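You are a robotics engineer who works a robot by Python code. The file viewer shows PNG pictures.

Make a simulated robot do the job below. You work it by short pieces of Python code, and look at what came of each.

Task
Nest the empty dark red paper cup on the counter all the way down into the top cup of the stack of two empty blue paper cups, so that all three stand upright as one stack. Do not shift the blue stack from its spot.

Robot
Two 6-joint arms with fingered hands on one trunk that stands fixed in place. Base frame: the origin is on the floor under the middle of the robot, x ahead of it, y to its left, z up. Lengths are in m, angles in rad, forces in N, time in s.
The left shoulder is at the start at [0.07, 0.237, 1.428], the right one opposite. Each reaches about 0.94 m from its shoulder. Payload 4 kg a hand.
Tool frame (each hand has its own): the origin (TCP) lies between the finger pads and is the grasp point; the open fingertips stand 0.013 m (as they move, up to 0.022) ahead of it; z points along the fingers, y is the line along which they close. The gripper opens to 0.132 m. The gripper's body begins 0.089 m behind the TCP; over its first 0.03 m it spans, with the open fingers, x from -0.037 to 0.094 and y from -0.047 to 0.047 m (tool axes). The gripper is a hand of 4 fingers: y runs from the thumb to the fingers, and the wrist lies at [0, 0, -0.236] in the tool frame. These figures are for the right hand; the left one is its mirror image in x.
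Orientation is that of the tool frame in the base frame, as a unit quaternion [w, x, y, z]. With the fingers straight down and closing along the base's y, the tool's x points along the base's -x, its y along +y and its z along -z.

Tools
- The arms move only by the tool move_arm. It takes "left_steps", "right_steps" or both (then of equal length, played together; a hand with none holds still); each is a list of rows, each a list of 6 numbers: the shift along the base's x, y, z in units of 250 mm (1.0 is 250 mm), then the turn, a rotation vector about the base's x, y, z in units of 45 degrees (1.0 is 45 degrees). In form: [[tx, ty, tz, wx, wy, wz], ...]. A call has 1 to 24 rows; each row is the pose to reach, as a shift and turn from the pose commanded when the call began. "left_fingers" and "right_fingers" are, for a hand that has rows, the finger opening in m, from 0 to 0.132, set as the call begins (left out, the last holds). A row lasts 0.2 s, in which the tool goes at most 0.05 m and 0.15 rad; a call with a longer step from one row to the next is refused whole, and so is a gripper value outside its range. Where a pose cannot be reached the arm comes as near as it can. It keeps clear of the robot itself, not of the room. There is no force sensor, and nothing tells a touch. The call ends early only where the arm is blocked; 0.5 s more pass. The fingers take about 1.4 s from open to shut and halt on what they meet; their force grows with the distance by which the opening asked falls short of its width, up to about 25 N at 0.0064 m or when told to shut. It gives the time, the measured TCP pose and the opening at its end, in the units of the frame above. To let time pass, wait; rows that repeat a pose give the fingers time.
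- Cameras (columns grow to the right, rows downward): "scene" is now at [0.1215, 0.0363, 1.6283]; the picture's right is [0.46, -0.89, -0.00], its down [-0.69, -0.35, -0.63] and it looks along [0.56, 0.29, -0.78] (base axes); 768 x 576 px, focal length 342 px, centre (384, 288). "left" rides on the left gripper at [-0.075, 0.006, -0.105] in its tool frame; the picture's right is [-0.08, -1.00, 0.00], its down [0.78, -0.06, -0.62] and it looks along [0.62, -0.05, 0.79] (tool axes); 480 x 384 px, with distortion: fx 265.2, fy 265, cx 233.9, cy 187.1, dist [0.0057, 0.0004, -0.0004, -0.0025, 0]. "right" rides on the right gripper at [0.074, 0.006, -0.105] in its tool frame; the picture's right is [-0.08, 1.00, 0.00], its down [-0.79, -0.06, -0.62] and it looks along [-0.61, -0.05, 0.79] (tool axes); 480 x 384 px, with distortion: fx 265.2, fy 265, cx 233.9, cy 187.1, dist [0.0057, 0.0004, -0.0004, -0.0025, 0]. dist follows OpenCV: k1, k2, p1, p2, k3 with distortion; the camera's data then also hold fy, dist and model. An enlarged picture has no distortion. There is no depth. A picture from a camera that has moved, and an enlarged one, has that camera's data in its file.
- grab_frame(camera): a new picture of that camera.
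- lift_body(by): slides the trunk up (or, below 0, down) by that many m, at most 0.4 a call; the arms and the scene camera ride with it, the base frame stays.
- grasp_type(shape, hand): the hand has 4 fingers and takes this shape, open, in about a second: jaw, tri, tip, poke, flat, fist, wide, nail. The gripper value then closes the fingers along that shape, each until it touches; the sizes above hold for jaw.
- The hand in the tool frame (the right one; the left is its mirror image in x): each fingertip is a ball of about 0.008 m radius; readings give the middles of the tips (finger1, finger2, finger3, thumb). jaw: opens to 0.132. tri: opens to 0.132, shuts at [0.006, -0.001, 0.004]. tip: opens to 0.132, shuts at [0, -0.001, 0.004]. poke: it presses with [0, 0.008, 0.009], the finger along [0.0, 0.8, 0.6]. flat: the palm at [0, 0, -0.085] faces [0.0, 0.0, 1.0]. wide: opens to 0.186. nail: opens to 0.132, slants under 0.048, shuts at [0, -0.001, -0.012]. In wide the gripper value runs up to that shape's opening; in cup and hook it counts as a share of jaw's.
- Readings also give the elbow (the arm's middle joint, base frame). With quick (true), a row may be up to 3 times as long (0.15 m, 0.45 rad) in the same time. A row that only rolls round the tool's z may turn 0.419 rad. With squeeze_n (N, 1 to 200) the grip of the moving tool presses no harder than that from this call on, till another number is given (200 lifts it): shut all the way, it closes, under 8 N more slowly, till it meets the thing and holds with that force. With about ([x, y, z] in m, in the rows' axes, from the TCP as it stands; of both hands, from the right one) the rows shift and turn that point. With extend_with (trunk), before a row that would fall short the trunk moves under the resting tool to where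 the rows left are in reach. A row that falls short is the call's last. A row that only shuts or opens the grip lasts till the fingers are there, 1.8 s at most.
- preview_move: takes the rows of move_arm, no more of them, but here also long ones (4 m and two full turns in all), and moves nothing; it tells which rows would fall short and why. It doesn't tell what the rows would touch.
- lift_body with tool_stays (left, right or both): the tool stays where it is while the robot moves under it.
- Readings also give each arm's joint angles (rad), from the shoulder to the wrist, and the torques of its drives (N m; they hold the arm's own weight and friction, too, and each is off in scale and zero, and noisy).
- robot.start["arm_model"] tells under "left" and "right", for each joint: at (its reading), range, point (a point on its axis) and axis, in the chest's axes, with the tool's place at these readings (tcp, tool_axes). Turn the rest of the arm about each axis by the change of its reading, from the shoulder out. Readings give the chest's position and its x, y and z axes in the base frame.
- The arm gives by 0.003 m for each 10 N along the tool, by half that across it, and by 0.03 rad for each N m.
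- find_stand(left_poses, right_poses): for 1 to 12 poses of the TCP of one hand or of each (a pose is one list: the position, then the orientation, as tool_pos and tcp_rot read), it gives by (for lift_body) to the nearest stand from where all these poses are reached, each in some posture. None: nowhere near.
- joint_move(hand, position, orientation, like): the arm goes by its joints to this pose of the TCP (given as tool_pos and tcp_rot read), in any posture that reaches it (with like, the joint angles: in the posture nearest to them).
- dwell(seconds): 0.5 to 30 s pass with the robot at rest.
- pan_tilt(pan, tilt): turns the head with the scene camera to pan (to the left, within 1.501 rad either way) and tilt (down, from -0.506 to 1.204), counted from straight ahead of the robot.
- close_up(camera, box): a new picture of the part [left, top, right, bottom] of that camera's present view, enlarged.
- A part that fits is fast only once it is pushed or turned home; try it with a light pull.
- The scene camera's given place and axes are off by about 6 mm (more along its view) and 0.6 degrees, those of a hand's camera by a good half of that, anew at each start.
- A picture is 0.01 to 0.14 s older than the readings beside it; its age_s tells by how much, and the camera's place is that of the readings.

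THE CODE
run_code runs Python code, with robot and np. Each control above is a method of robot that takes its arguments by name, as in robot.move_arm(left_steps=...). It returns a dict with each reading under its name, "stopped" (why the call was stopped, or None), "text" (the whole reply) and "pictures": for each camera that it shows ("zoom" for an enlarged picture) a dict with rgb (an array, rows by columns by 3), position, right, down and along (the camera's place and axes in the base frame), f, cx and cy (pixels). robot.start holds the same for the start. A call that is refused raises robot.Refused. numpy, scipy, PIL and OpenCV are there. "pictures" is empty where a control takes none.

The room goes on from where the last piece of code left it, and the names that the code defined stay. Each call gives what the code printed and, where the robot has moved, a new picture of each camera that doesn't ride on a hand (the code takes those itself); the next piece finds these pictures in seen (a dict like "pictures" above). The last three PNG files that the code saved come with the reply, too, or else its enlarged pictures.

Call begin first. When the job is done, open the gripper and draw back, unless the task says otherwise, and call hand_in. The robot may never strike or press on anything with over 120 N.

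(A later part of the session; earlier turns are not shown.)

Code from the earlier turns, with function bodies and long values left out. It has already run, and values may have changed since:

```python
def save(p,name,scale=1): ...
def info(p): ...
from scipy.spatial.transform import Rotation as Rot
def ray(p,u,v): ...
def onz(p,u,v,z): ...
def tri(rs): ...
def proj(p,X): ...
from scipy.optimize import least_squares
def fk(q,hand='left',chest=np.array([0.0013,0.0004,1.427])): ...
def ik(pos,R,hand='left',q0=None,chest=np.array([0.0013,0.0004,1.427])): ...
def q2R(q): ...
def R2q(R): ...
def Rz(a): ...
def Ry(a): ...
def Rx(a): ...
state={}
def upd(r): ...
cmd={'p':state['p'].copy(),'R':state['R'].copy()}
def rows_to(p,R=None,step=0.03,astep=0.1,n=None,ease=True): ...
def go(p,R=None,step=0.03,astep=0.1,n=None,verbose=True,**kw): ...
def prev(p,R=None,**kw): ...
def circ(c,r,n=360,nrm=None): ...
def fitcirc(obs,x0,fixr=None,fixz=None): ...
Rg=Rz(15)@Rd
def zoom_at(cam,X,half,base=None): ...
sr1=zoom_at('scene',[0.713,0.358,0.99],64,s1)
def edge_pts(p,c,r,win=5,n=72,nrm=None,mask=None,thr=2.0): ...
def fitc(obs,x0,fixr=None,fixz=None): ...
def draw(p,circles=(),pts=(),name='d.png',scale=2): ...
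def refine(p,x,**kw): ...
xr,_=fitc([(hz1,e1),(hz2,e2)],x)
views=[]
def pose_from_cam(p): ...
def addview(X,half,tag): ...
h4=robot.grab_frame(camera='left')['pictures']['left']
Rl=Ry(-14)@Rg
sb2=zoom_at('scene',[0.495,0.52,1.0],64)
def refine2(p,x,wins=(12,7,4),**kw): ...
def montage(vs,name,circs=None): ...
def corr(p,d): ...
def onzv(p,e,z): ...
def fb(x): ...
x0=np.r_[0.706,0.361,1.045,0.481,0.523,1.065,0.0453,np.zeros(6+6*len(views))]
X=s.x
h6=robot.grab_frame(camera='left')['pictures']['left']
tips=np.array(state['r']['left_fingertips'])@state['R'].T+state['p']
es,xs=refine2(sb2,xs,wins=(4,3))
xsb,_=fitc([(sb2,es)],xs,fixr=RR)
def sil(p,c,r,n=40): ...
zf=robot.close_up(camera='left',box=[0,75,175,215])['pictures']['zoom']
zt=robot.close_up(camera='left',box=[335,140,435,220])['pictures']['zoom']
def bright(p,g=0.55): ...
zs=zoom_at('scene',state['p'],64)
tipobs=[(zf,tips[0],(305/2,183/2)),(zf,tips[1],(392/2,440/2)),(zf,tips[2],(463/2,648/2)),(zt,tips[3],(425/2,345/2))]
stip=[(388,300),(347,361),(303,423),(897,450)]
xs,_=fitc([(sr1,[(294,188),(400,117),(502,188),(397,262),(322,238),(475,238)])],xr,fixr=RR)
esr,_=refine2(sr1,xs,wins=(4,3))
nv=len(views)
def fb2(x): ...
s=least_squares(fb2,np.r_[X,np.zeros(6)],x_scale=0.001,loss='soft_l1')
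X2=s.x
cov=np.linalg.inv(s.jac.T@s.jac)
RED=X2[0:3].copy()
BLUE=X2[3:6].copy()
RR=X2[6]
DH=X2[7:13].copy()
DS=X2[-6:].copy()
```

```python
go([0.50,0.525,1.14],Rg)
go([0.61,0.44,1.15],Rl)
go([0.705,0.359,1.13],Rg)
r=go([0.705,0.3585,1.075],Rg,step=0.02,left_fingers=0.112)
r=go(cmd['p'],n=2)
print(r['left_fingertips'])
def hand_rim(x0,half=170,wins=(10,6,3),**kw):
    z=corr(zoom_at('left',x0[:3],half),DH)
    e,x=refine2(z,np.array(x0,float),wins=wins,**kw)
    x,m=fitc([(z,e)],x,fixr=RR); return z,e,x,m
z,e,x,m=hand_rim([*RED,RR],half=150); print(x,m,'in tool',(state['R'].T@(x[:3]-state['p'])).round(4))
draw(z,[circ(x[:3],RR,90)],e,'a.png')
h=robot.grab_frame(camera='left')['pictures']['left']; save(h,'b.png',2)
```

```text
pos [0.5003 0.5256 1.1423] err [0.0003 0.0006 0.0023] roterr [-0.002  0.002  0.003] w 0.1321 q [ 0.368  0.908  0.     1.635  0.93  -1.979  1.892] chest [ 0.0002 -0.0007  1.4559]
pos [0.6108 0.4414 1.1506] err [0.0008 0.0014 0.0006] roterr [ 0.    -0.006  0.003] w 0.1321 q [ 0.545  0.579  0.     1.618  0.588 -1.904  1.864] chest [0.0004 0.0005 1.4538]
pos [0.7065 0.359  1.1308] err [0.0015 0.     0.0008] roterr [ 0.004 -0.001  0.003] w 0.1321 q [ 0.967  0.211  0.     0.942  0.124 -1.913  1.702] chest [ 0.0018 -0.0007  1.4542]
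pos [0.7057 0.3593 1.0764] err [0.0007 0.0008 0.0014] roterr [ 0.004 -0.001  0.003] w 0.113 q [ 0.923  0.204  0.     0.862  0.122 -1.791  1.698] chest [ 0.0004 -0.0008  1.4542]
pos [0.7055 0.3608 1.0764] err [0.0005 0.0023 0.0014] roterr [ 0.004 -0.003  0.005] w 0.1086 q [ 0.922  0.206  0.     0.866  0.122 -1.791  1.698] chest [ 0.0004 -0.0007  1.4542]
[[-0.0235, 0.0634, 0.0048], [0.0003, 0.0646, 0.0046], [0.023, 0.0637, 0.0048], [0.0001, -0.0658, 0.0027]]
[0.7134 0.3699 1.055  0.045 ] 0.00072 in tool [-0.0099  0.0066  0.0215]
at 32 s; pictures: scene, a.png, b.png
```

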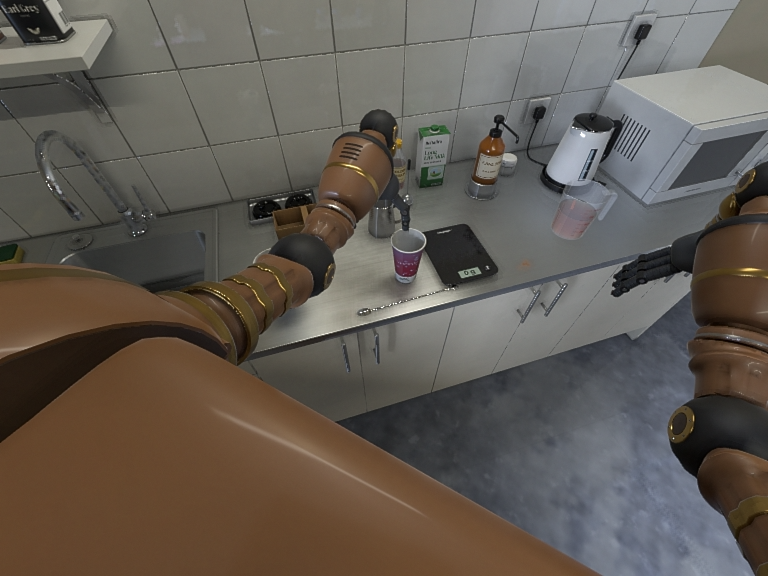

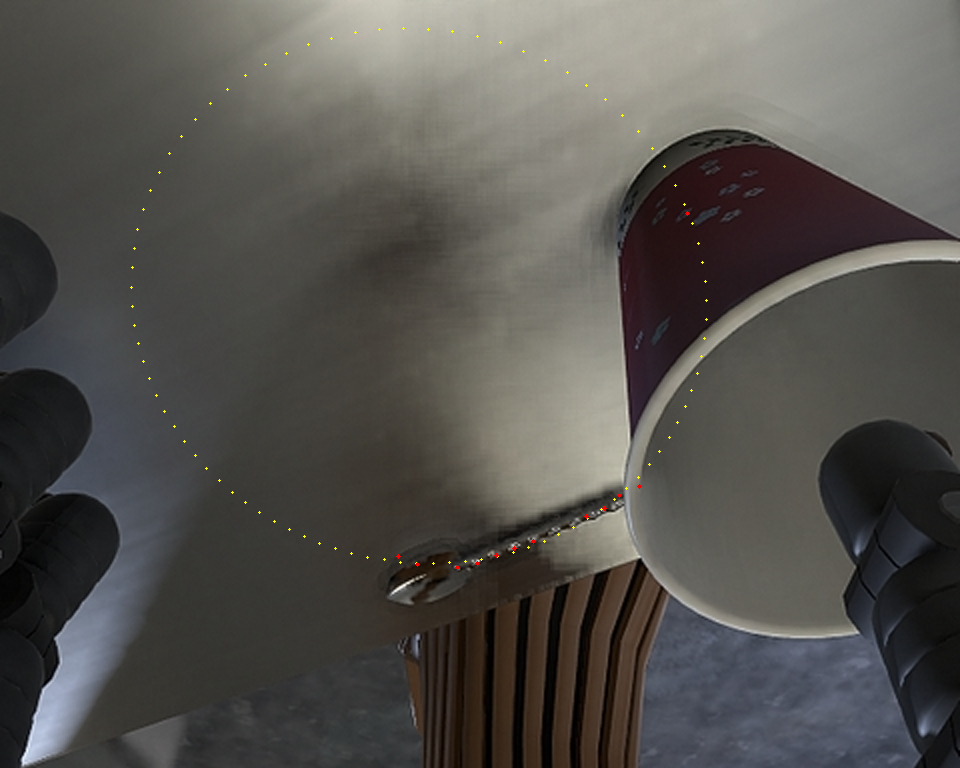

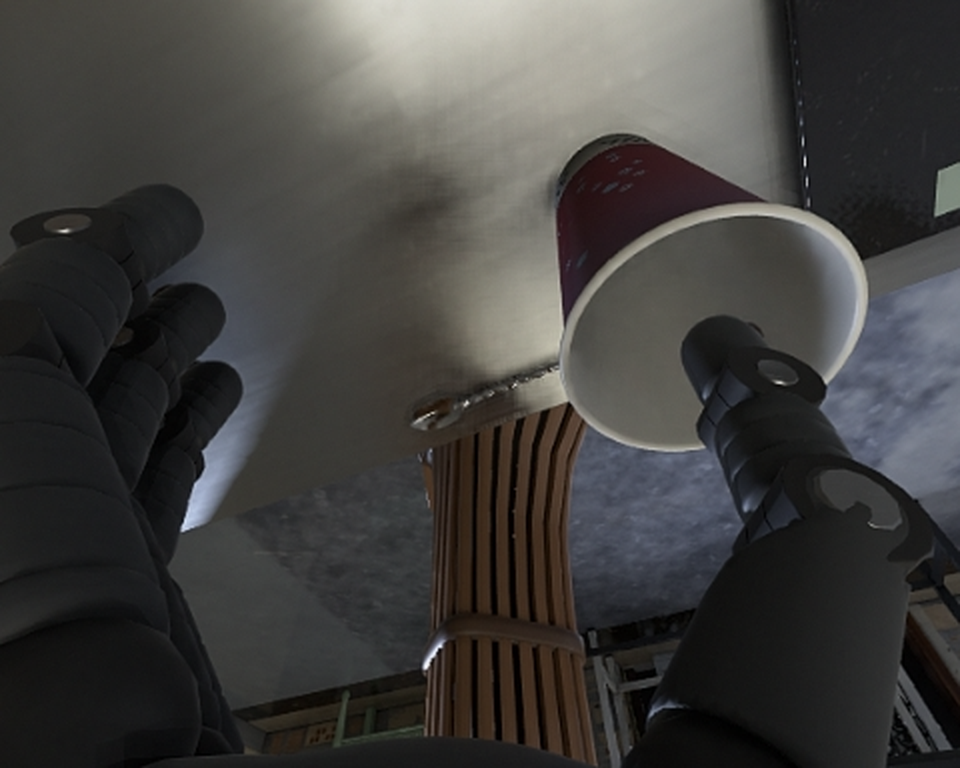

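```python
hc=corr(h,DH)
m=[(560/2,350/2),(745/2,203/2),(868/2,290/2),(665/2,451/2),(620/2,252/2)]
x,_=fitc([(hc,m)],[0.71,0.29,1.045,0.045],fixr=RR); print(x,_)
go([0.705,0.3585,1.11],Rg,step=0.02,left_fingers=0.125)
r=go([x[0]+0.003,x[1],1.11],Rg,step=0.025)
z,e,x,m=hand_rim([x[0],x[1],RED[2],RR],half=130); print(x,m,len(e),'in tool',(state['R'].T@(x[:3]-state['p'])).round(4))
draw(z,[circ(x[:3],RR,90)],e,'a.png')
h=robot.grab_frame(camera='left')['pictures']['left']; save(h,'b.png',2)
sz=robot.close_up(camera='scene',box=[330,190,510,325])['pictures']['zoom']; save(sz,'c.png')
```

```text
[0.7117 0.2819 1.0448 0.045 ] 5e-05
pos [0.7044 0.3607 1.1119] err [-0.0006  0.0022  0.0019] roterr [ 0.004 -0.003  0.005] w 0.123 q [ 0.941  0.209  0.     0.934  0.126 -1.878  1.703] chest [ 0.0002 -0.0008  1.4542]
pos [0.715  0.2834 1.1118] err [0.0003 0.0015 0.0018] roterr [ 0.004 -0.001  0.003] w 0.1231 q [ 0.953  0.077  0.     0.93   0.042 -1.88   1.785] chest [ 0.0004 -0.0009  1.4542]
[0.7122 0.2825 1.0445 0.045 ] 0.00012 69 in tool [ 0.0031 -0.0004  0.0673]
at 34 s; pictures: scene, a.png, b.png, c.png
```

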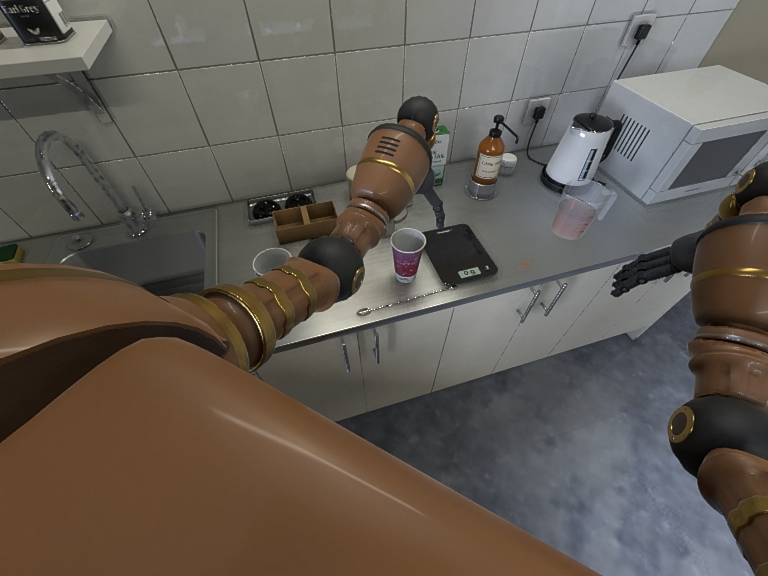

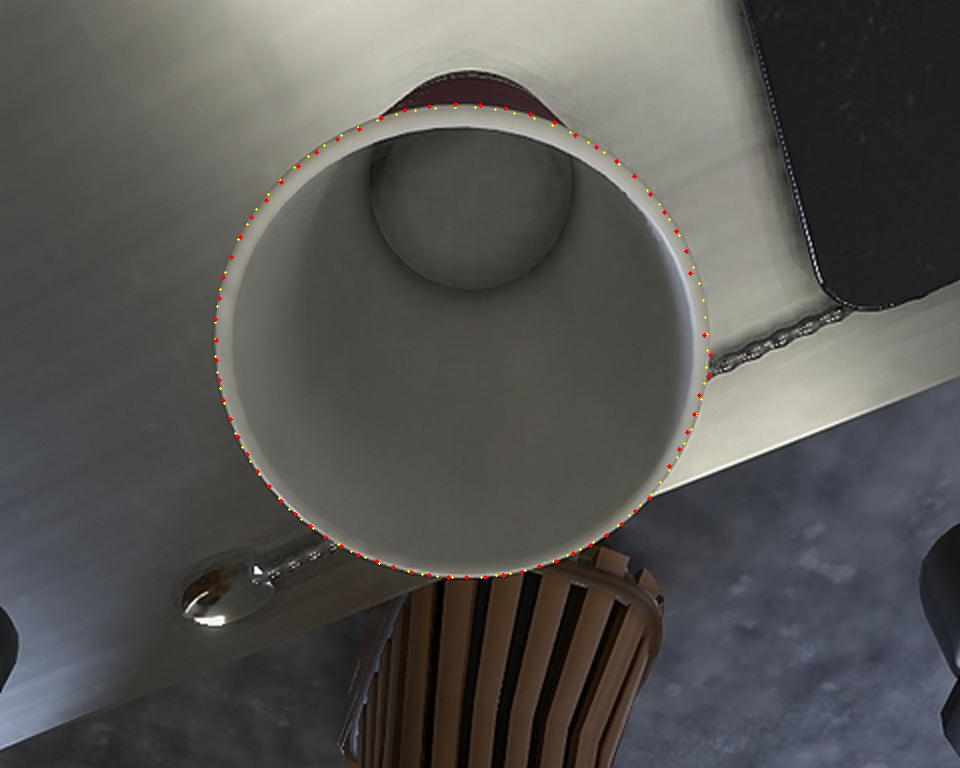

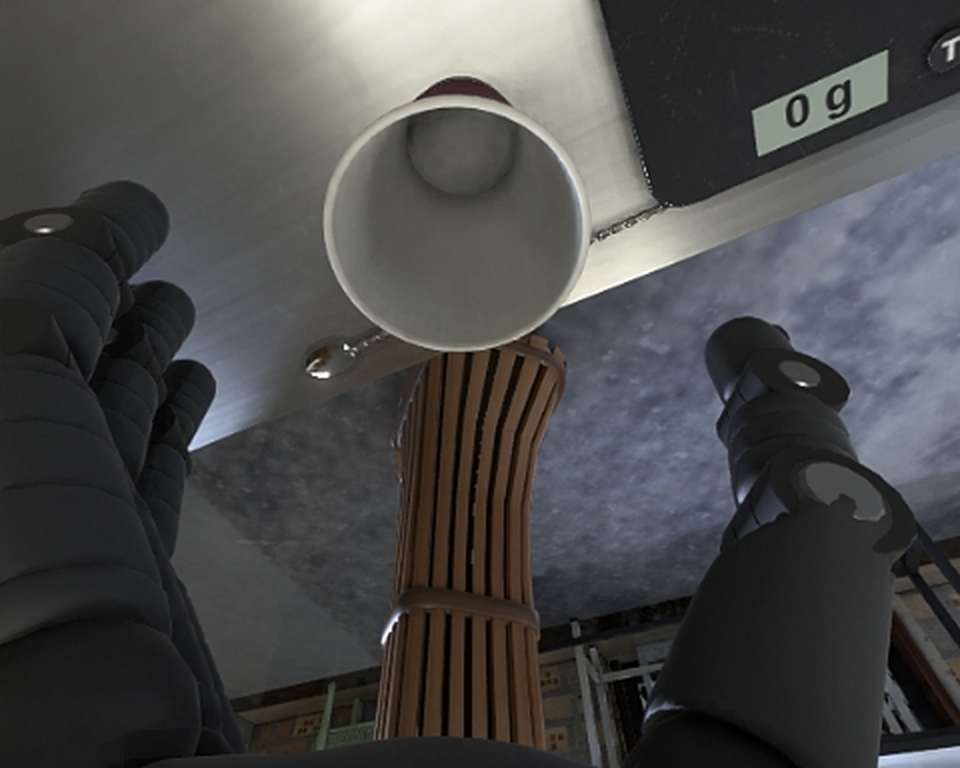

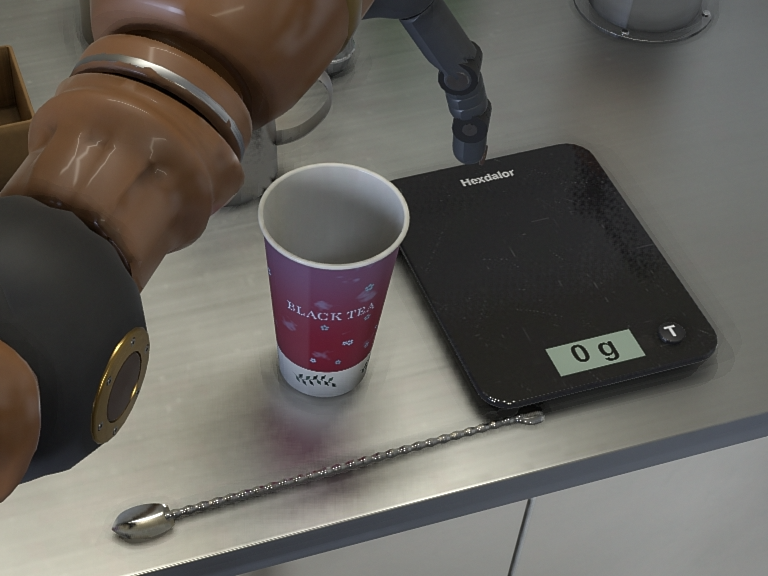

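```python
RED=np.array([0.712,0.2825,1.0445])
r=go([0.7117,0.281,1.068],Rg,step=0.015)
z,e,x,m=hand_rim([*RED,RR],half=170); t=state['R'].T@(x[:3]-state['p']); print(x,m,len(e),'in tool',t.round(4))
if m<0.0004 and len(e)>45 and np.hypot(t[0],t[1])<0.005:
    r=go([0.7117,0.281,1.041],Rg,step=0.01)
    z,e,x,m=hand_rim([*RED,RR],half=190); t=state['R'].T@(x[:3]-state['p']); print(x,m,len(e),'in tool',t.round(4))
draw(z,[circ(x[:3],RR,90)],e,'a.png')
sz=zoom_at('scene',RED,64); save(sz,'c.png')
```

```text
pos [0.7116 0.2831 1.0698] err [-0.0001  0.0021  0.0018] roterr [ 0.004 -0.001  0.003] w 0.1231 q [ 0.909  0.075  0.     0.888  0.044 -1.796  1.785] chest [ 0.0005 -0.0008  1.4542]
[0.7117 0.2817 1.0451 0.045 ] 0.00013 70 in tool [ 0.0003 -0.0015  0.0247]
pos [0.7115 0.2814 1.0416] err [-0.0002  0.0004  0.0006] roterr [ 0.004 -0.001  0.003] w 0.1231 q [ 0.895  0.072  0.     0.834  0.042 -1.726  1.785] chest [ 0.0004 -0.0006  1.4542]
[0.7116 0.2823 1.0459 0.045 ] 0.00017 71 in tool [-0.0003  0.0009 -0.0043]
at 36 s; pictures: scene, a.png, c.png
```

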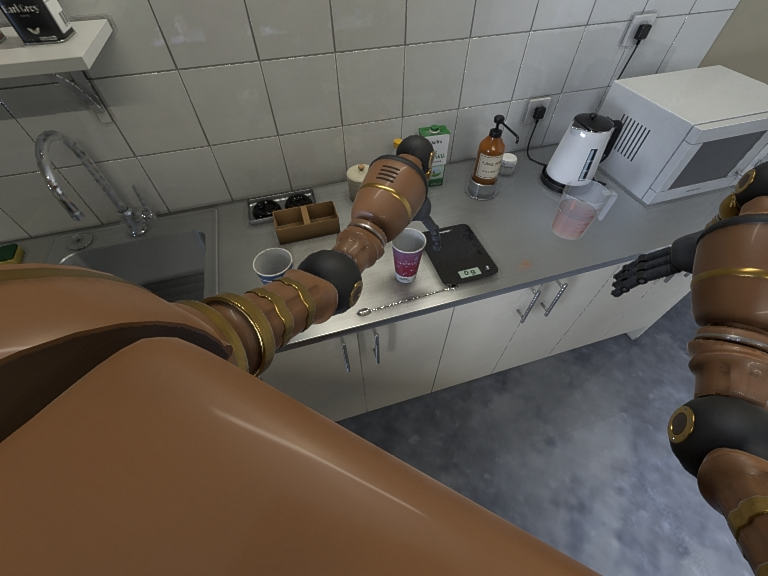

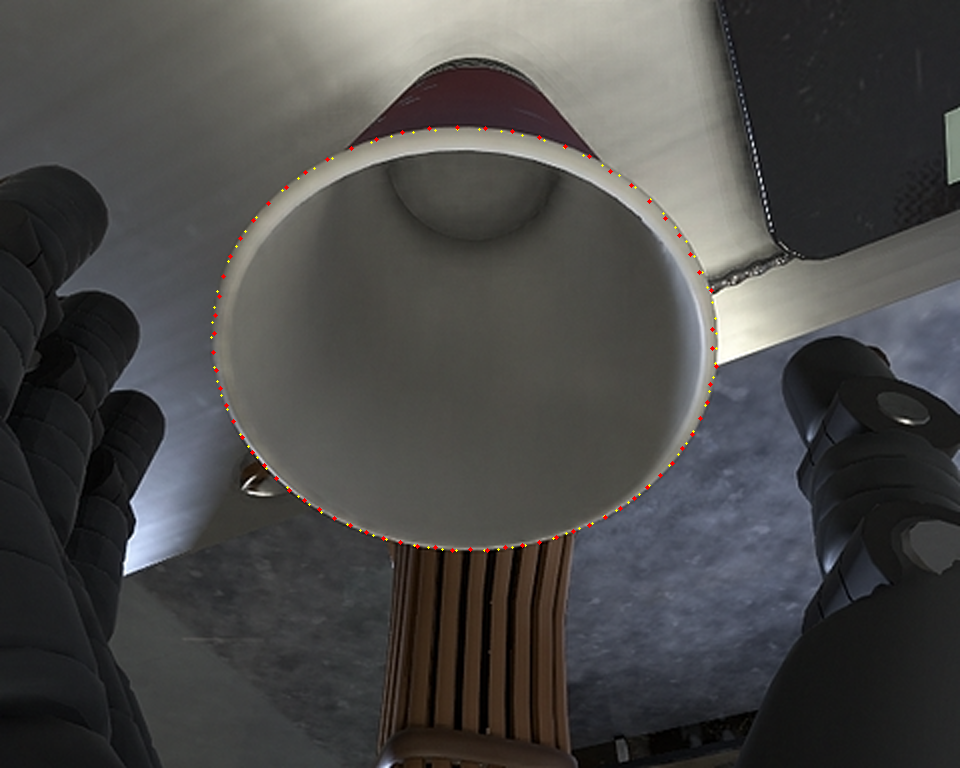

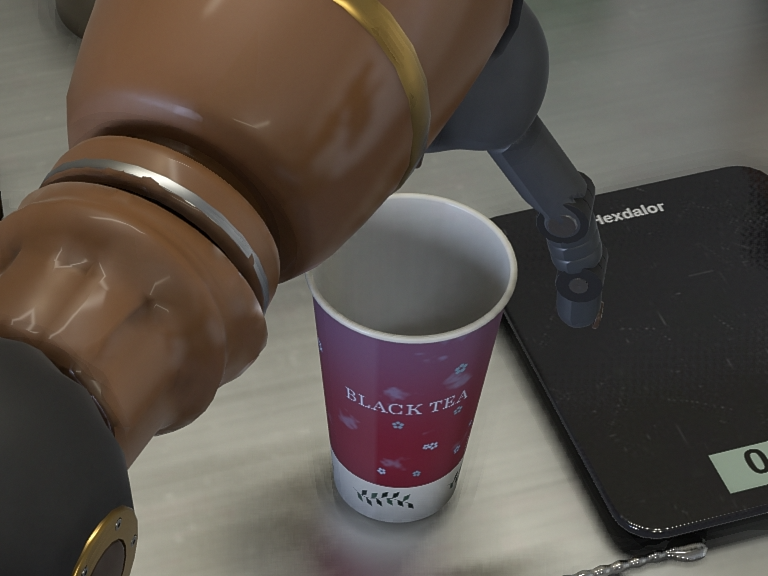

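```python
r=go(cmd['p'],n=1,left_fingers=0.0,squeeze_n=3)
print(r['left_fingertips'],r['clock'])
r=go(cmd['p'],n=4)
print(r['left_fingertips'],r['clock'])
z,e,x,m=hand_rim([*RED,RR],half=190); t=state['R'].T@(x[:3]-state['p']); print(x,m,len(e),'in tool',t.round(4))
draw(z,[circ(x[:3],RR,90)],e,'a.png')
sz=zoom_at('scene',RED,64); save(sz,'c.png')
```

```text
pos [0.7114 0.2813 1.0418] err [-0.0003  0.0003  0.0008] roterr [ 0.004 -0.001  0.003] w 0.074 q [ 0.894  0.072  0.     0.834  0.042 -1.726  1.785] chest [ 0.0003 -0.0007  1.4542]
[[-0.0228, 0.0389, 0.0054], [-0.0004, 0.046, 0.0049], [0.023, 0.0398, 0.0056], [0.0002, -0.0561, 0.0034]] 38.1
pos [0.7115 0.2813 1.0415] err [-0.0002  0.0003  0.0005] roterr [ 0.004 -0.001  0.003] w 0.0722 q [ 0.894  0.072  0.     0.834  0.042 -1.726  1.785] chest [ 0.0005 -0.0007  1.4542]
[[-0.0228, 0.0403, 0.0051], [0.0008, 0.0451, 0.0051], [0.023, 0.0398, 0.0056], [0.0, -0.0504, 0.0032]] 39.0
[0.7109 0.28   1.0451 0.045 ] 0.00041 53 in tool [ 0.0009 -0.0011 -0.0036]
at 39 s; pictures: scene, a.png, c.png
```

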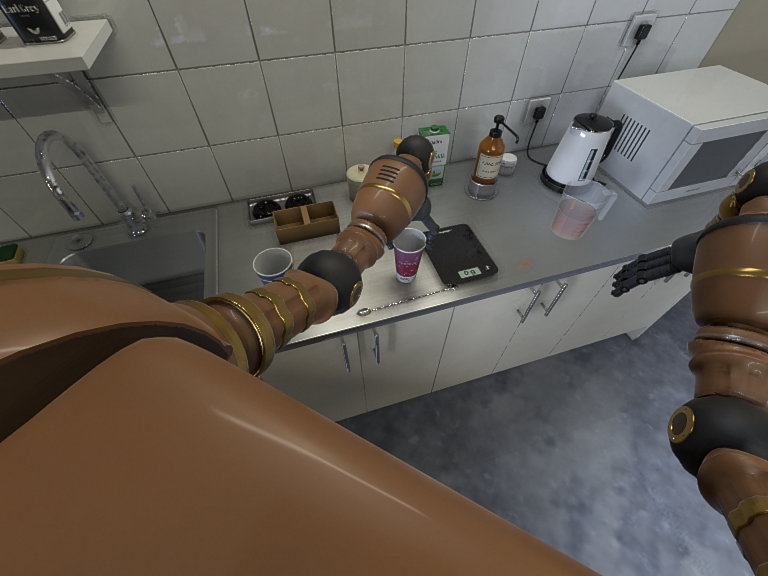

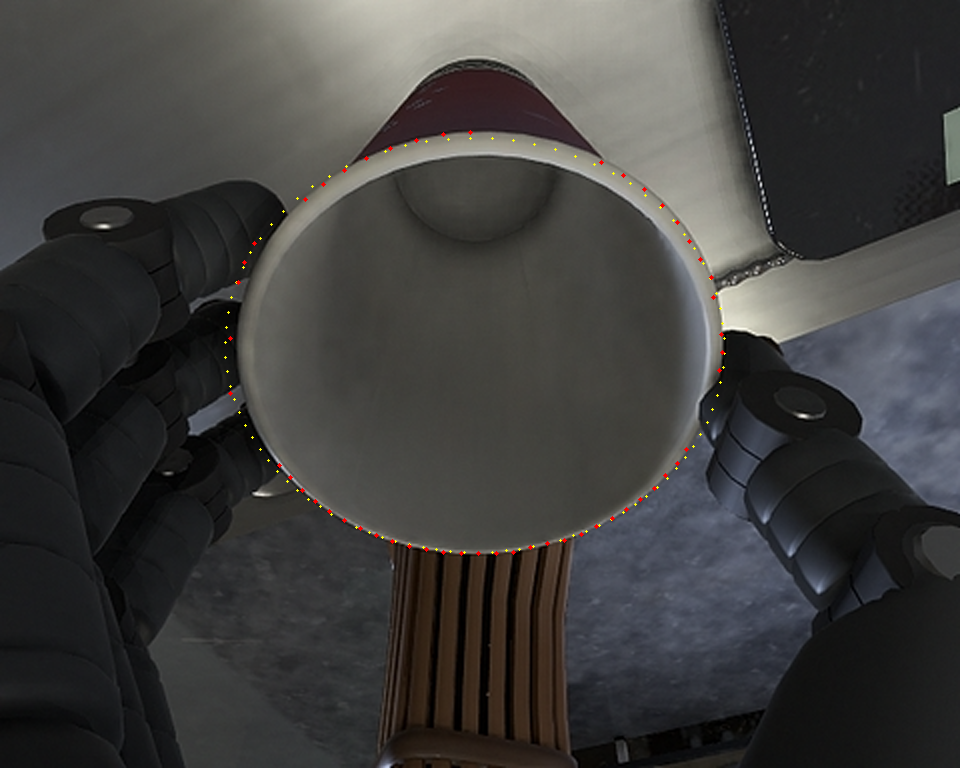

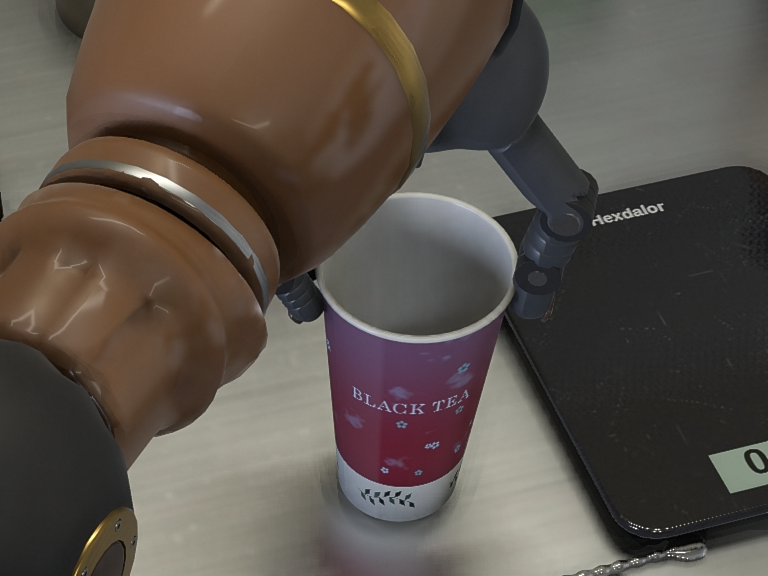

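```python
r=go([0.7117,0.281,1.061],Rg,step=0.007)
r=go([0.7117,0.281,1.13],Rg,step=0.018)
print(r['left_fingertips'])
z=corr(robot.close_up(camera='left',box=[110,0,360,200])['pictures']['zoom'],DH); zheld=z; Ph=state['p'].copy(); Rh=state['R'].copy()
c=state['p']+state['R']@np.array([0,-0.002,-0.004])
draw(z,[circ(c,RR,90),circ(c-[0,0,0.132],0.029,60)],[],'a.png')
sz=zoom_at('scene',c-[0,0,0.06],64); draw(corr(sz,DS),[circ(c,RR,90),circ(c-[0,0,0.132],0.029,60)],[],'c.png',1.3)
```

```text
pos [0.711  0.2814 1.0611] err [-0.0007  0.0004  0.0001] roterr [ 0.004 -0.003  0.003] w 0.0722 q [ 0.904  0.075  0.     0.874  0.042 -1.775  1.785] chest [ 0.0004 -0.0007  1.4542]
pos [0.712  0.284  1.1315] err [0.0003 0.003  0.0015] roterr [ 0.004 -0.003  0.003] w 0.0721 q [ 0.958  0.08   0.     0.977  0.045 -1.932  1.785] chest [ 0.0002 -0.0008  1.4542]
[[-0.0228, 0.0403, 0.0051], [0.0008, 0.0451, 0.0051], [0.023, 0.0398, 0.0056], [0.0, -0.0504, 0.0032]]
at 41 s; pictures: scene, a.png, c.png
```

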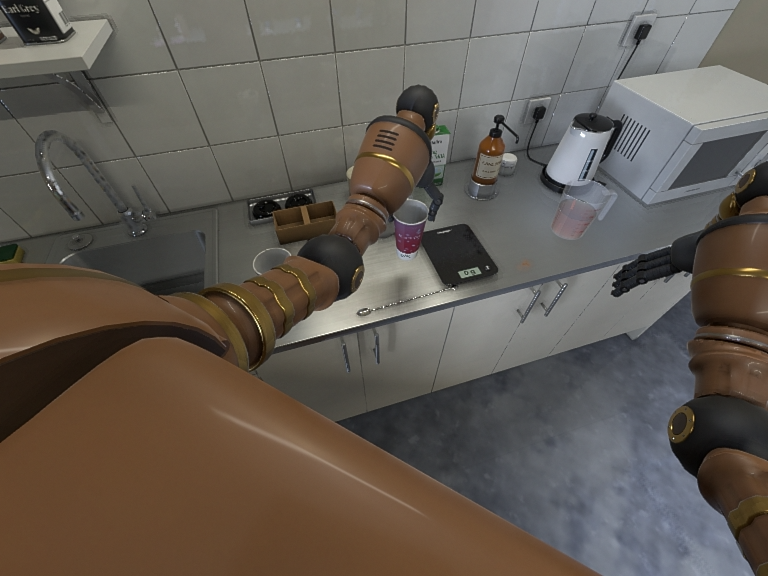

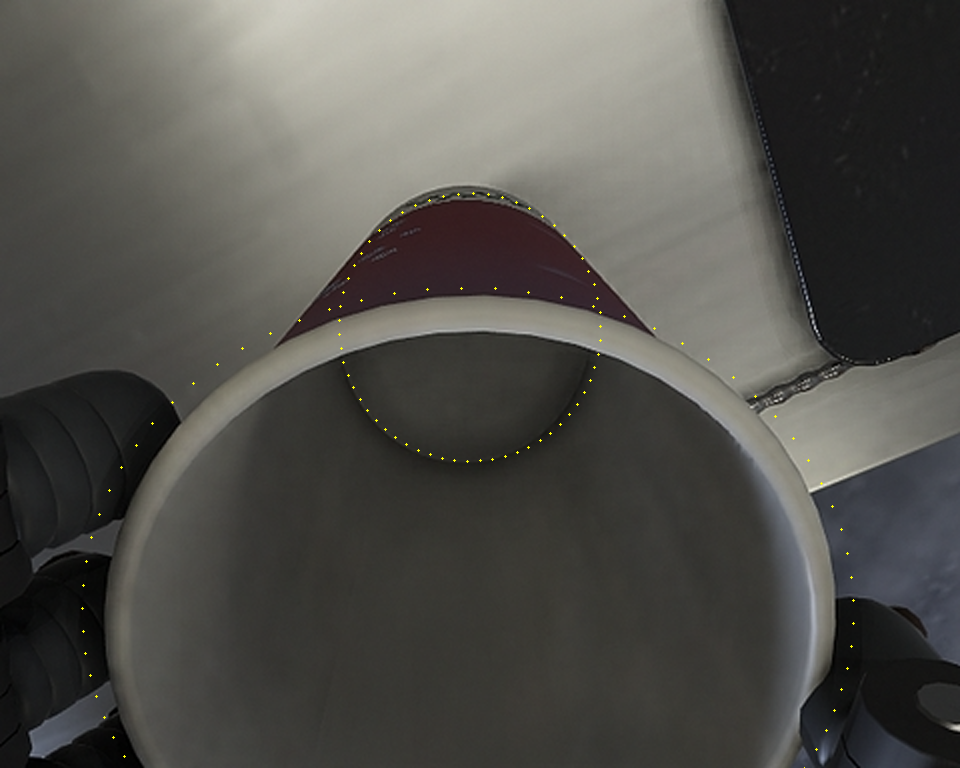

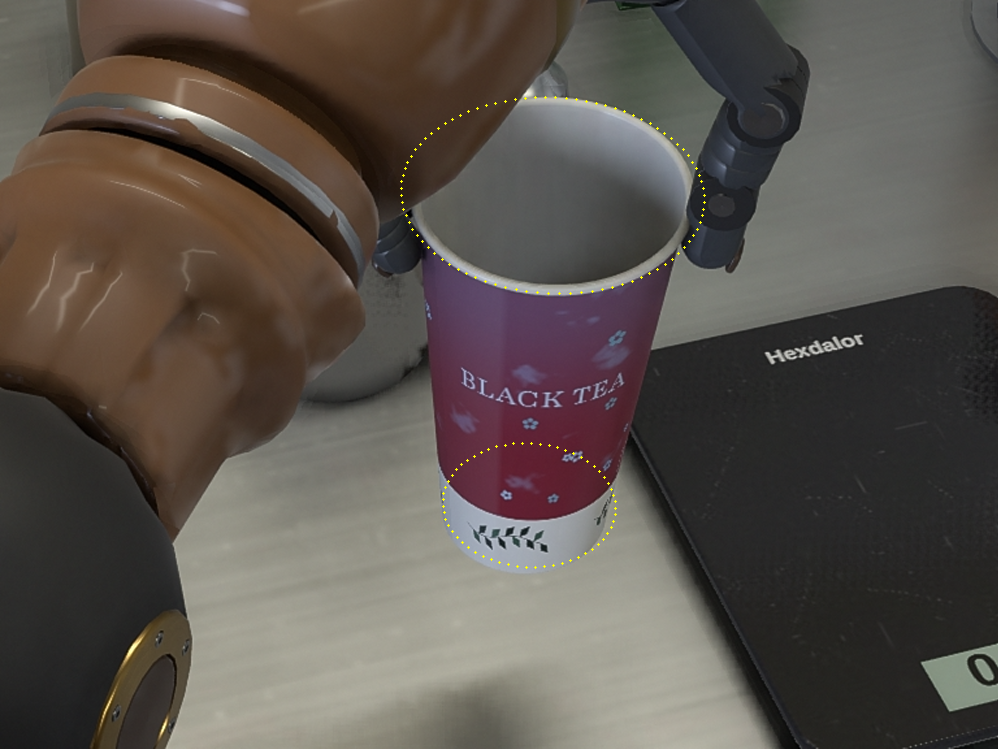

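```python
BOT=np.array([-0.0005,-0.001,0.130]); TOP=np.array([0,-0.002,-0.004])
def pose_for_bottom(b,lean):
    R=Ry(-lean)@Rg; return np.array(b)-R@BOT,R
chs=np.array([0.0004,-0.0007,1.4542])
for b in [(0.73,0.30,1.06),(0.68,0.37,1.09),(0.62,0.42,1.10),(0.55,0.475,1.10),(0.481,0.521,1.10),(0.481,0.521,1.08),(0.481,0.521,1.06),(0.481,0.521,1.04),(0.481,0.521,1.02),(0.481,0.521,1.0)]:
    out=[]
    for lean in (0,3,6,10,15,20,25):
        p,R=pose_for_bottom(b,lean); q,e,er=ik(p,R,chest=chs,q0=state['q'])
        out.append(f"{lean}:{q[5]:.2f}"+('!' if e>0.0005 else ''))
    print(b,out,q.round(2))
```

```text
(0.73, 0.3, 1.06) ['0:-1.96', '3:-1.99', '6:-1.99', '10:-1.99', '15:-1.97', '20:-1.93', '25:-1.87'] [ 0.62  0.19  0.    1.69  0.19 -1.87  1.85]
(0.68, 0.37, 1.09) ['0:-2.01!', '3:-2.01!', '6:-2.01!', '10:-2.01!', '15:-2.01!', '20:-2.01', '25:-1.92'] [ 0.55  0.47  0.    1.83  0.5  -1.92  1.96]
(0.62, 0.42, 1.1) ['0:-2.01!', '3:-2.01!', '6:-2.01!', '10:-2.01!', '15:-2.01!', '20:-1.96', '25:-1.80'] [ 0.39  0.83  0.    1.98  0.86 -1.8   2.14]
(0.55, 0.475, 1.1) ['0:-2.01!', '3:-2.01!', '6:-2.01!', '10:-2.01!', '15:-1.80', '20:-1.33', '25:-1.21!'] [-0.05  1.57  0.    2.05  1.34 -1.21  2.36]
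(0.481, 0.521, 1.1) ['0:-2.01!', '3:-1.95', '6:-1.70', '10:-1.47!', '15:-1.46!', '20:-1.44!', '25:-1.43!'] [-0.02  1.57  0.    1.99  1.4  -1.43  2.28]
(0.481, 0.521, 1.08) ['0:-2.01!', '3:-1.90', '6:-1.65', '10:-1.42!', '15:-1.40!', '20:-1.39!', '25:-1.36!'] [-0.08  1.57  0.    1.99  1.37 -1.36  2.29]
(0.481, 0.521, 1.06) ['0:-2.01', '3:-1.86', '6:-1.62', '10:-1.36!', '15:-1.34!', '20:-1.32!', '25:-1.30!'] [-0.15  1.57  0.    1.99  1.34 -1.3   2.31]
(0.481, 0.521, 1.04) ['0:-1.98', '3:-1.82', '6:-1.60', '10:-1.30!', '15:-1.28!', '20:-1.26!', '25:-1.23!'] [-0.21  1.57  0.    1.99  1.3  -1.23  2.33]
(0.481, 0.521, 1.02) ['0:-1.94', '3:-1.79', '6:-1.59', '10:-1.24!', '15:-1.22!', '20:-1.19!', '25:-1.15!'] [-0.28  1.57  0.    1.98  1.26 -1.15  2.34]
(0.481, 0.521, 1.0) ['0:-1.90', '3:-1.77', '6:-1.58', '10:-1.18!', '15:-1.15!', '20:-1.11!', '25:-1.08!'] [-0.35  1.57  0.    1.98  1.22 -1.08  2.36]
at 41 s; pictures: none, as the robot has not moved
```

```python
def run_poses(poses,preview=False,**kw):
    rows=[[float(a) for a in np.r_[(p-cmd['p'])/0.25,Rot.from_matrix(R@cmd['R'].T).as_rotvec()/(np.pi/4)]] for p,R in poses]
    if preview:
        r=robot.preview_move(left_steps=rows); print(r['text']); return r
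    r=robot.move_arm(left_steps=rows,**kw); upd(r)
    if r['stopped']:
        print('STOPPED',r['stopped']); cmd['p']=state['p'].copy();cmd['R']=state['R'].copy()
    else: cmd['p'],cmd['R']=poses[-1][0].copy(),poses[-1][1].copy()
    print('pos',state['p'],'err',(state['p']-poses[-1][0]).round(4),'roterr',Rot.from_matrix(state['R']@poses[-1][1].T).as_rotvec().round(3),'w',r['left_gripper_width'],'q',state['q'],'chest',state['chest'])
    return r
b0=cmd['p']+cmd['R']@BOT
W=np.array([[*b0,0],[0.74,0.29,1.04,8],[0.72,0.335,1.065,17],[0.67,0.385,1.08,22],[0.62,0.425,1.09,20],[0.585,0.45,1.095,17]])
def dense(W,k):
    return np.vstack([W[i]+(W[i+1]-W[i])*j/k for i in range(len(W)-1) for j in range(1,k+1)])
poses=[pose_for_bottom(w[:3],w[3]) for w in dense(W,4)]
q=state['q']
for p,R in poses:
    q,e,er=ik(p,R,chest=chs,q0=q); print(p.round(3),q.round(2),round(e,4))
r=run_poses(poses,preview=True)
```

```text
[0.714 0.283 1.14 ] [ 0.95  0.08  0.    1.01  0.05 -1.93  1.78] 0.0
[0.716 0.286 1.15 ] [ 0.94  0.09  0.    1.06  0.06 -1.93  1.79] 0.0
[0.719 0.288 1.159] [ 0.94  0.1   0.    1.1   0.07 -1.93  1.79] 0.0
[0.721 0.291 1.169] [ 0.93  0.1   0.    1.14  0.08 -1.93  1.79] 0.0
[0.711 0.302 1.174] [ 0.88  0.13  0.    1.25  0.11 -1.95  1.79] 0.0
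[0.701 0.313 1.179] [ 0.83  0.17  0.    1.34  0.15 -1.96  1.79] 0.0
[0.691 0.325 1.184] [ 0.79  0.2   0.    1.43  0.19 -1.97  1.8 ] 0.0
[0.681 0.336 1.189] [ 0.75  0.25  0.    1.51  0.24 -1.96  1.82] 0.0
[0.666 0.348 1.192] [ 0.7   0.3   0.    1.59  0.3  -1.97  1.84] 0.0
[0.651 0.361 1.195] [ 0.66  0.35  0.    1.66  0.37 -1.97  1.87] 0.0
[0.636 0.373 1.198] [ 0.61  0.42  0.    1.73  0.44 -1.96  1.9 ] 0.0
[0.621 0.386 1.2  ] [ 0.57  0.5   0.    1.79  0.53 -1.94  1.94] 0.0
[0.609 0.396 1.203] [ 0.55  0.55  0.    1.81  0.58 -1.95  1.97] 0.0
[0.598 0.406 1.206] [ 0.53  0.6   0.    1.83  0.65 -1.95  1.99] 0.0
[0.586 0.416 1.209] [ 0.5   0.66  0.    1.85  0.71 -1.94  2.02] 0.0
[0.575 0.426 1.212] [ 0.48  0.72  0.    1.87  0.78 -1.92  2.04] 0.0
[0.568 0.432 1.214] [ 0.47  0.76  0.    1.88  0.82 -1.92  2.06] 0.0
[0.561 0.438 1.216] [ 0.46  0.8   0.    1.88  0.85 -1.92  2.07] 0.0
[0.553 0.445 1.217] [ 0.45  0.83  0.    1.89  0.89 -1.92  2.08] 0.0
[0.546 0.451 1.219] [ 0.44  0.87  0.    1.89  0.93 -1.91  2.09] 0.0
every row is in reach
left fingertips at the last pose, as now bent (base frame): [[0.559, 0.497, 1.219], [0.536, 0.496, 1.212], [0.516, 0.485, 1.206], [0.56, 0.403, 1.221]]
at 41 s; pictures: scene
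```

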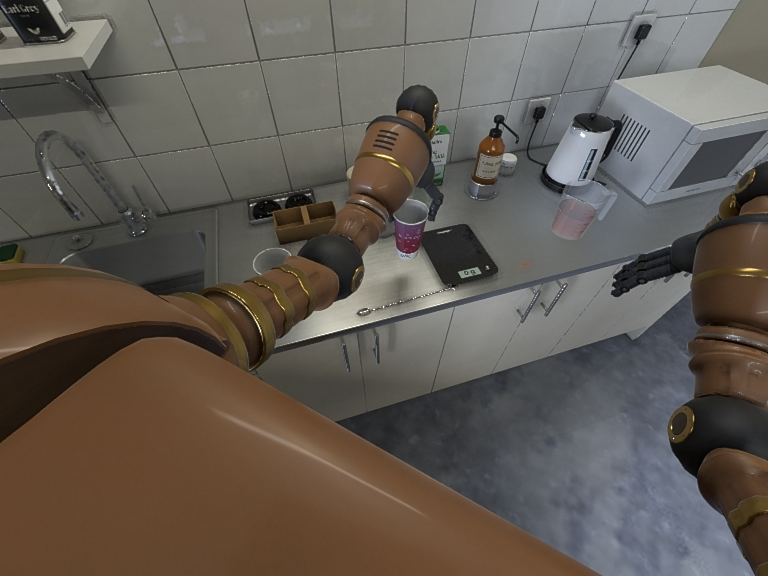

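```python
r=run_poses(poses)
def overlay_held(p):
    T=state['p']+state['R']@TOP; B=state['p']+state['R']@BOT
    t=np.linspace(0,2*np.pi,60,endpoint=False); U=np.stack([np.cos(t),np.sin(t),0*t],1)@state['R'].T
    return [T+RR*U,B+0.029*U]
sz=corr(robot.close_up(camera='scene',box=[190,160,410,325])['pictures']['zoom'],DS)
draw(sz,overlay_held(sz)+[circ(BLUE,RR,60),circ(BLUE-[0,0,0.153],0.029,40)],[],'a.png',1.3)
h=corr(robot.grab_frame(camera='left')['pictures']['left'],DH)
draw(h,overlay_held(h)+[circ(BLUE,RR,60)],[],'b.png',2)
```

```text
pos [0.5449 0.4523 1.2201] err [-0.0014  0.0015  0.001 ] roterr [-0.001  0.005  0.004] w 0.0718 q [ 0.436  0.878  0.     1.895  0.941 -1.915  2.1  ] chest [ 0.0001 -0.0005  1.4542]
at 46 s; pictures: scene, a.png, b.png
```

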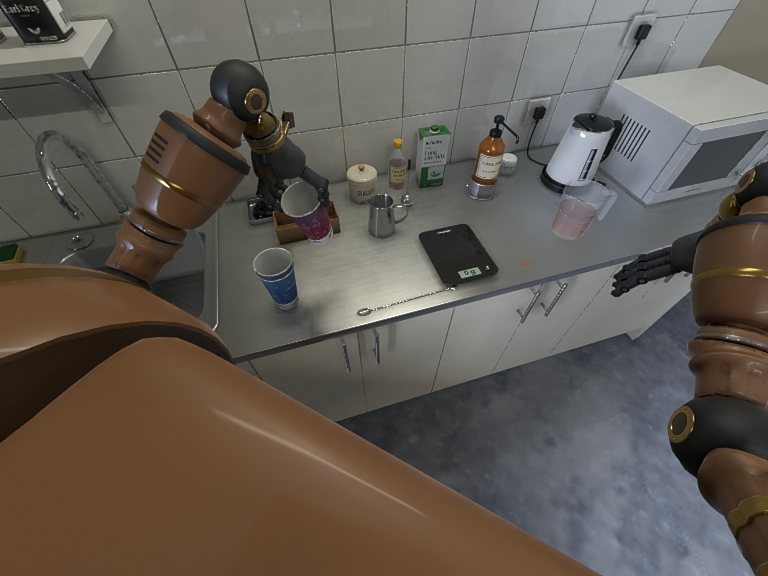

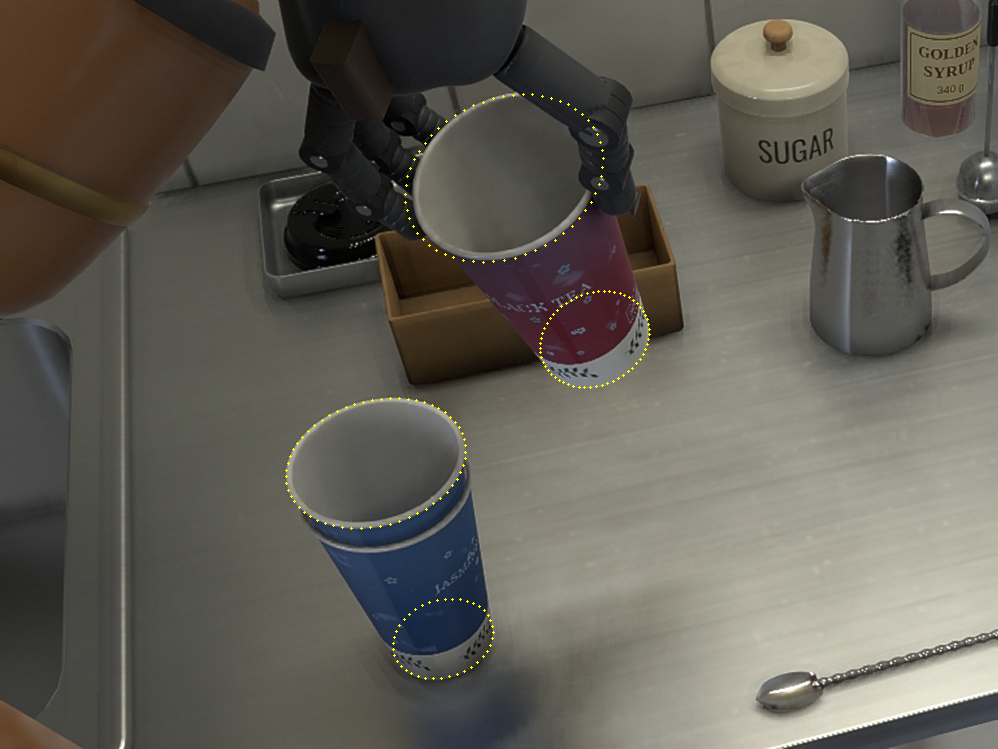

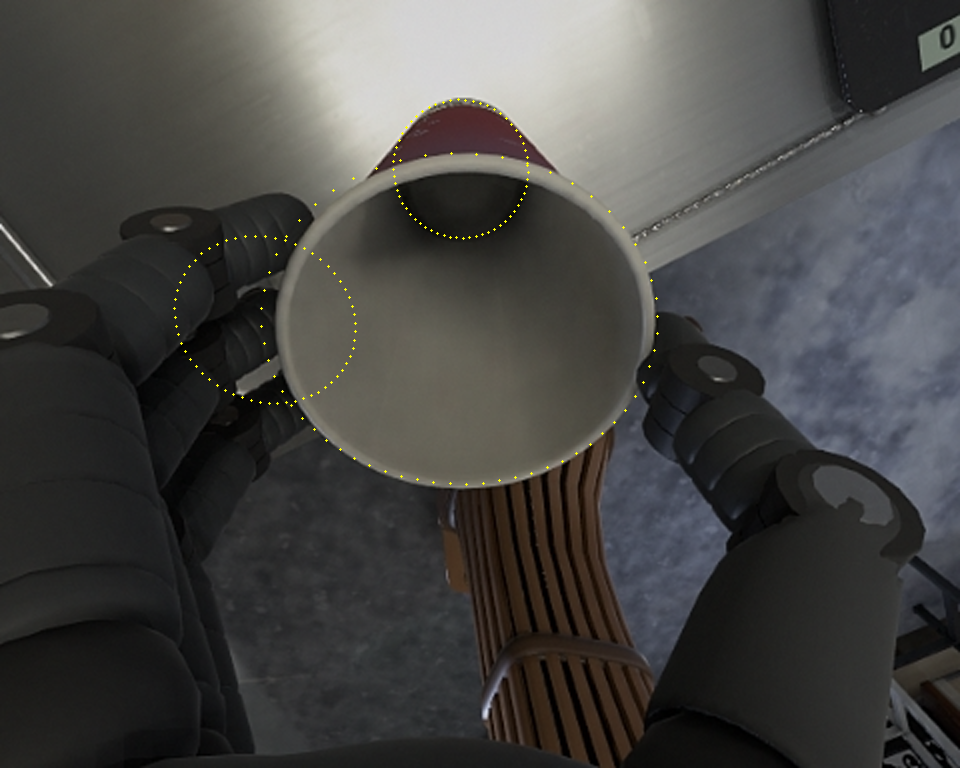

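```python
W=np.array([[0.585,0.45,1.095,17],[0.55,0.475,1.095,13],[0.515,0.499,1.092,8],[0.4815,0.520,1.085,2.8]])
poses=[pose_for_bottom(w[:3],w[3]) for w in dense(W,4)]
q=state['q']
for p,R in poses:
    q,e,er=ik(p,R,chest=chs,q0=q); print(p.round(3),q.round(2),round(e,4))
r=run_poses(poses,preview=True)
def look(name_a='a.png',name_b='b.png',box=(195,190,355,310)):
    print('bottom',(state['p']+state['R']@BOT).round(4),'top',(state['p']+state['R']@TOP).round(4),'blue',BLUE.round(4))
    sz=corr(robot.close_up(camera='scene',box=list(box))['pictures']['zoom'],DS)
    draw(sz,overlay_held(sz)+[circ(BLUE,RR,60),circ(BLUE-[0,0,0.153],0.029,40)],[],name_a,1.4)
    h=corr(robot.close_up(camera='left',box=[120,0,345,180])['pictures']['zoom'],DH)
    draw(h,overlay_held(h)+[circ(BLUE,RR,60)],[],name_b,2)
    return sz,h
if 'every row is in reach' in r['text']:
    r=run_poses(poses); _=look(box=(185,180,365,315))
```

```text
[0.54  0.457 1.22 ] [ 0.43  0.9   0.    1.89  0.97 -1.91  2.1 ] 0.0
[0.533 0.463 1.22 ] [ 0.41  0.94  0.    1.89  1.   -1.9   2.1 ] 0.0
[0.527 0.47  1.221] [ 0.4   0.97  0.    1.88  1.03 -1.9   2.1 ] 0.0
[0.52  0.476 1.222] [ 0.39  1.    0.    1.88  1.07 -1.89  2.1 ] 0.0
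[0.514 0.482 1.221] [ 0.38  1.02  0.    1.87  1.09 -1.9   2.1 ] 0.0
[0.508 0.488 1.221] [ 0.37  1.05  0.    1.86  1.12 -1.9   2.1 ] 0.0
[0.502 0.494 1.221] [ 0.37  1.07  0.    1.85  1.14 -1.9   2.09] 0.0
[0.496 0.5   1.221] [ 0.36  1.09  0.    1.84  1.16 -1.9   2.09] 0.0
[0.491 0.505 1.219] [ 0.35  1.11  0.    1.83  1.18 -1.91  2.08] 0.0
[0.485 0.51  1.218] [ 0.34  1.12  0.    1.82  1.19 -1.92  2.07] 0.0
[0.48  0.516 1.216] [ 0.33  1.13  0.    1.81  1.2  -1.93  2.06] 0.0
[0.474 0.521 1.215] [ 0.33  1.14  0.    1.8   1.21 -1.93  2.05] 0.0
every row is in reach
left fingertips at the last pose, as now bent (base frame): [[0.486, 0.567, 1.212], [0.463, 0.566, 1.211], [0.442, 0.555, 1.209], [0.488, 0.473, 1.214]]
pos [0.4738 0.5223 1.2181] err [-0.0006  0.0015  0.0033] roterr [-0.002  0.     0.005] w 0.0718 q [ 0.326  1.152  0.     1.798  1.223 -1.932  2.059] chest [ 0.0001 -0.0003  1.4542]
bottom [0.4809 0.5213 1.0883] top [0.4741 0.5204 1.2221] blue [0.4812 0.5214 1.0644]
at 48 s; pictures: scene, a.png, b.png
```

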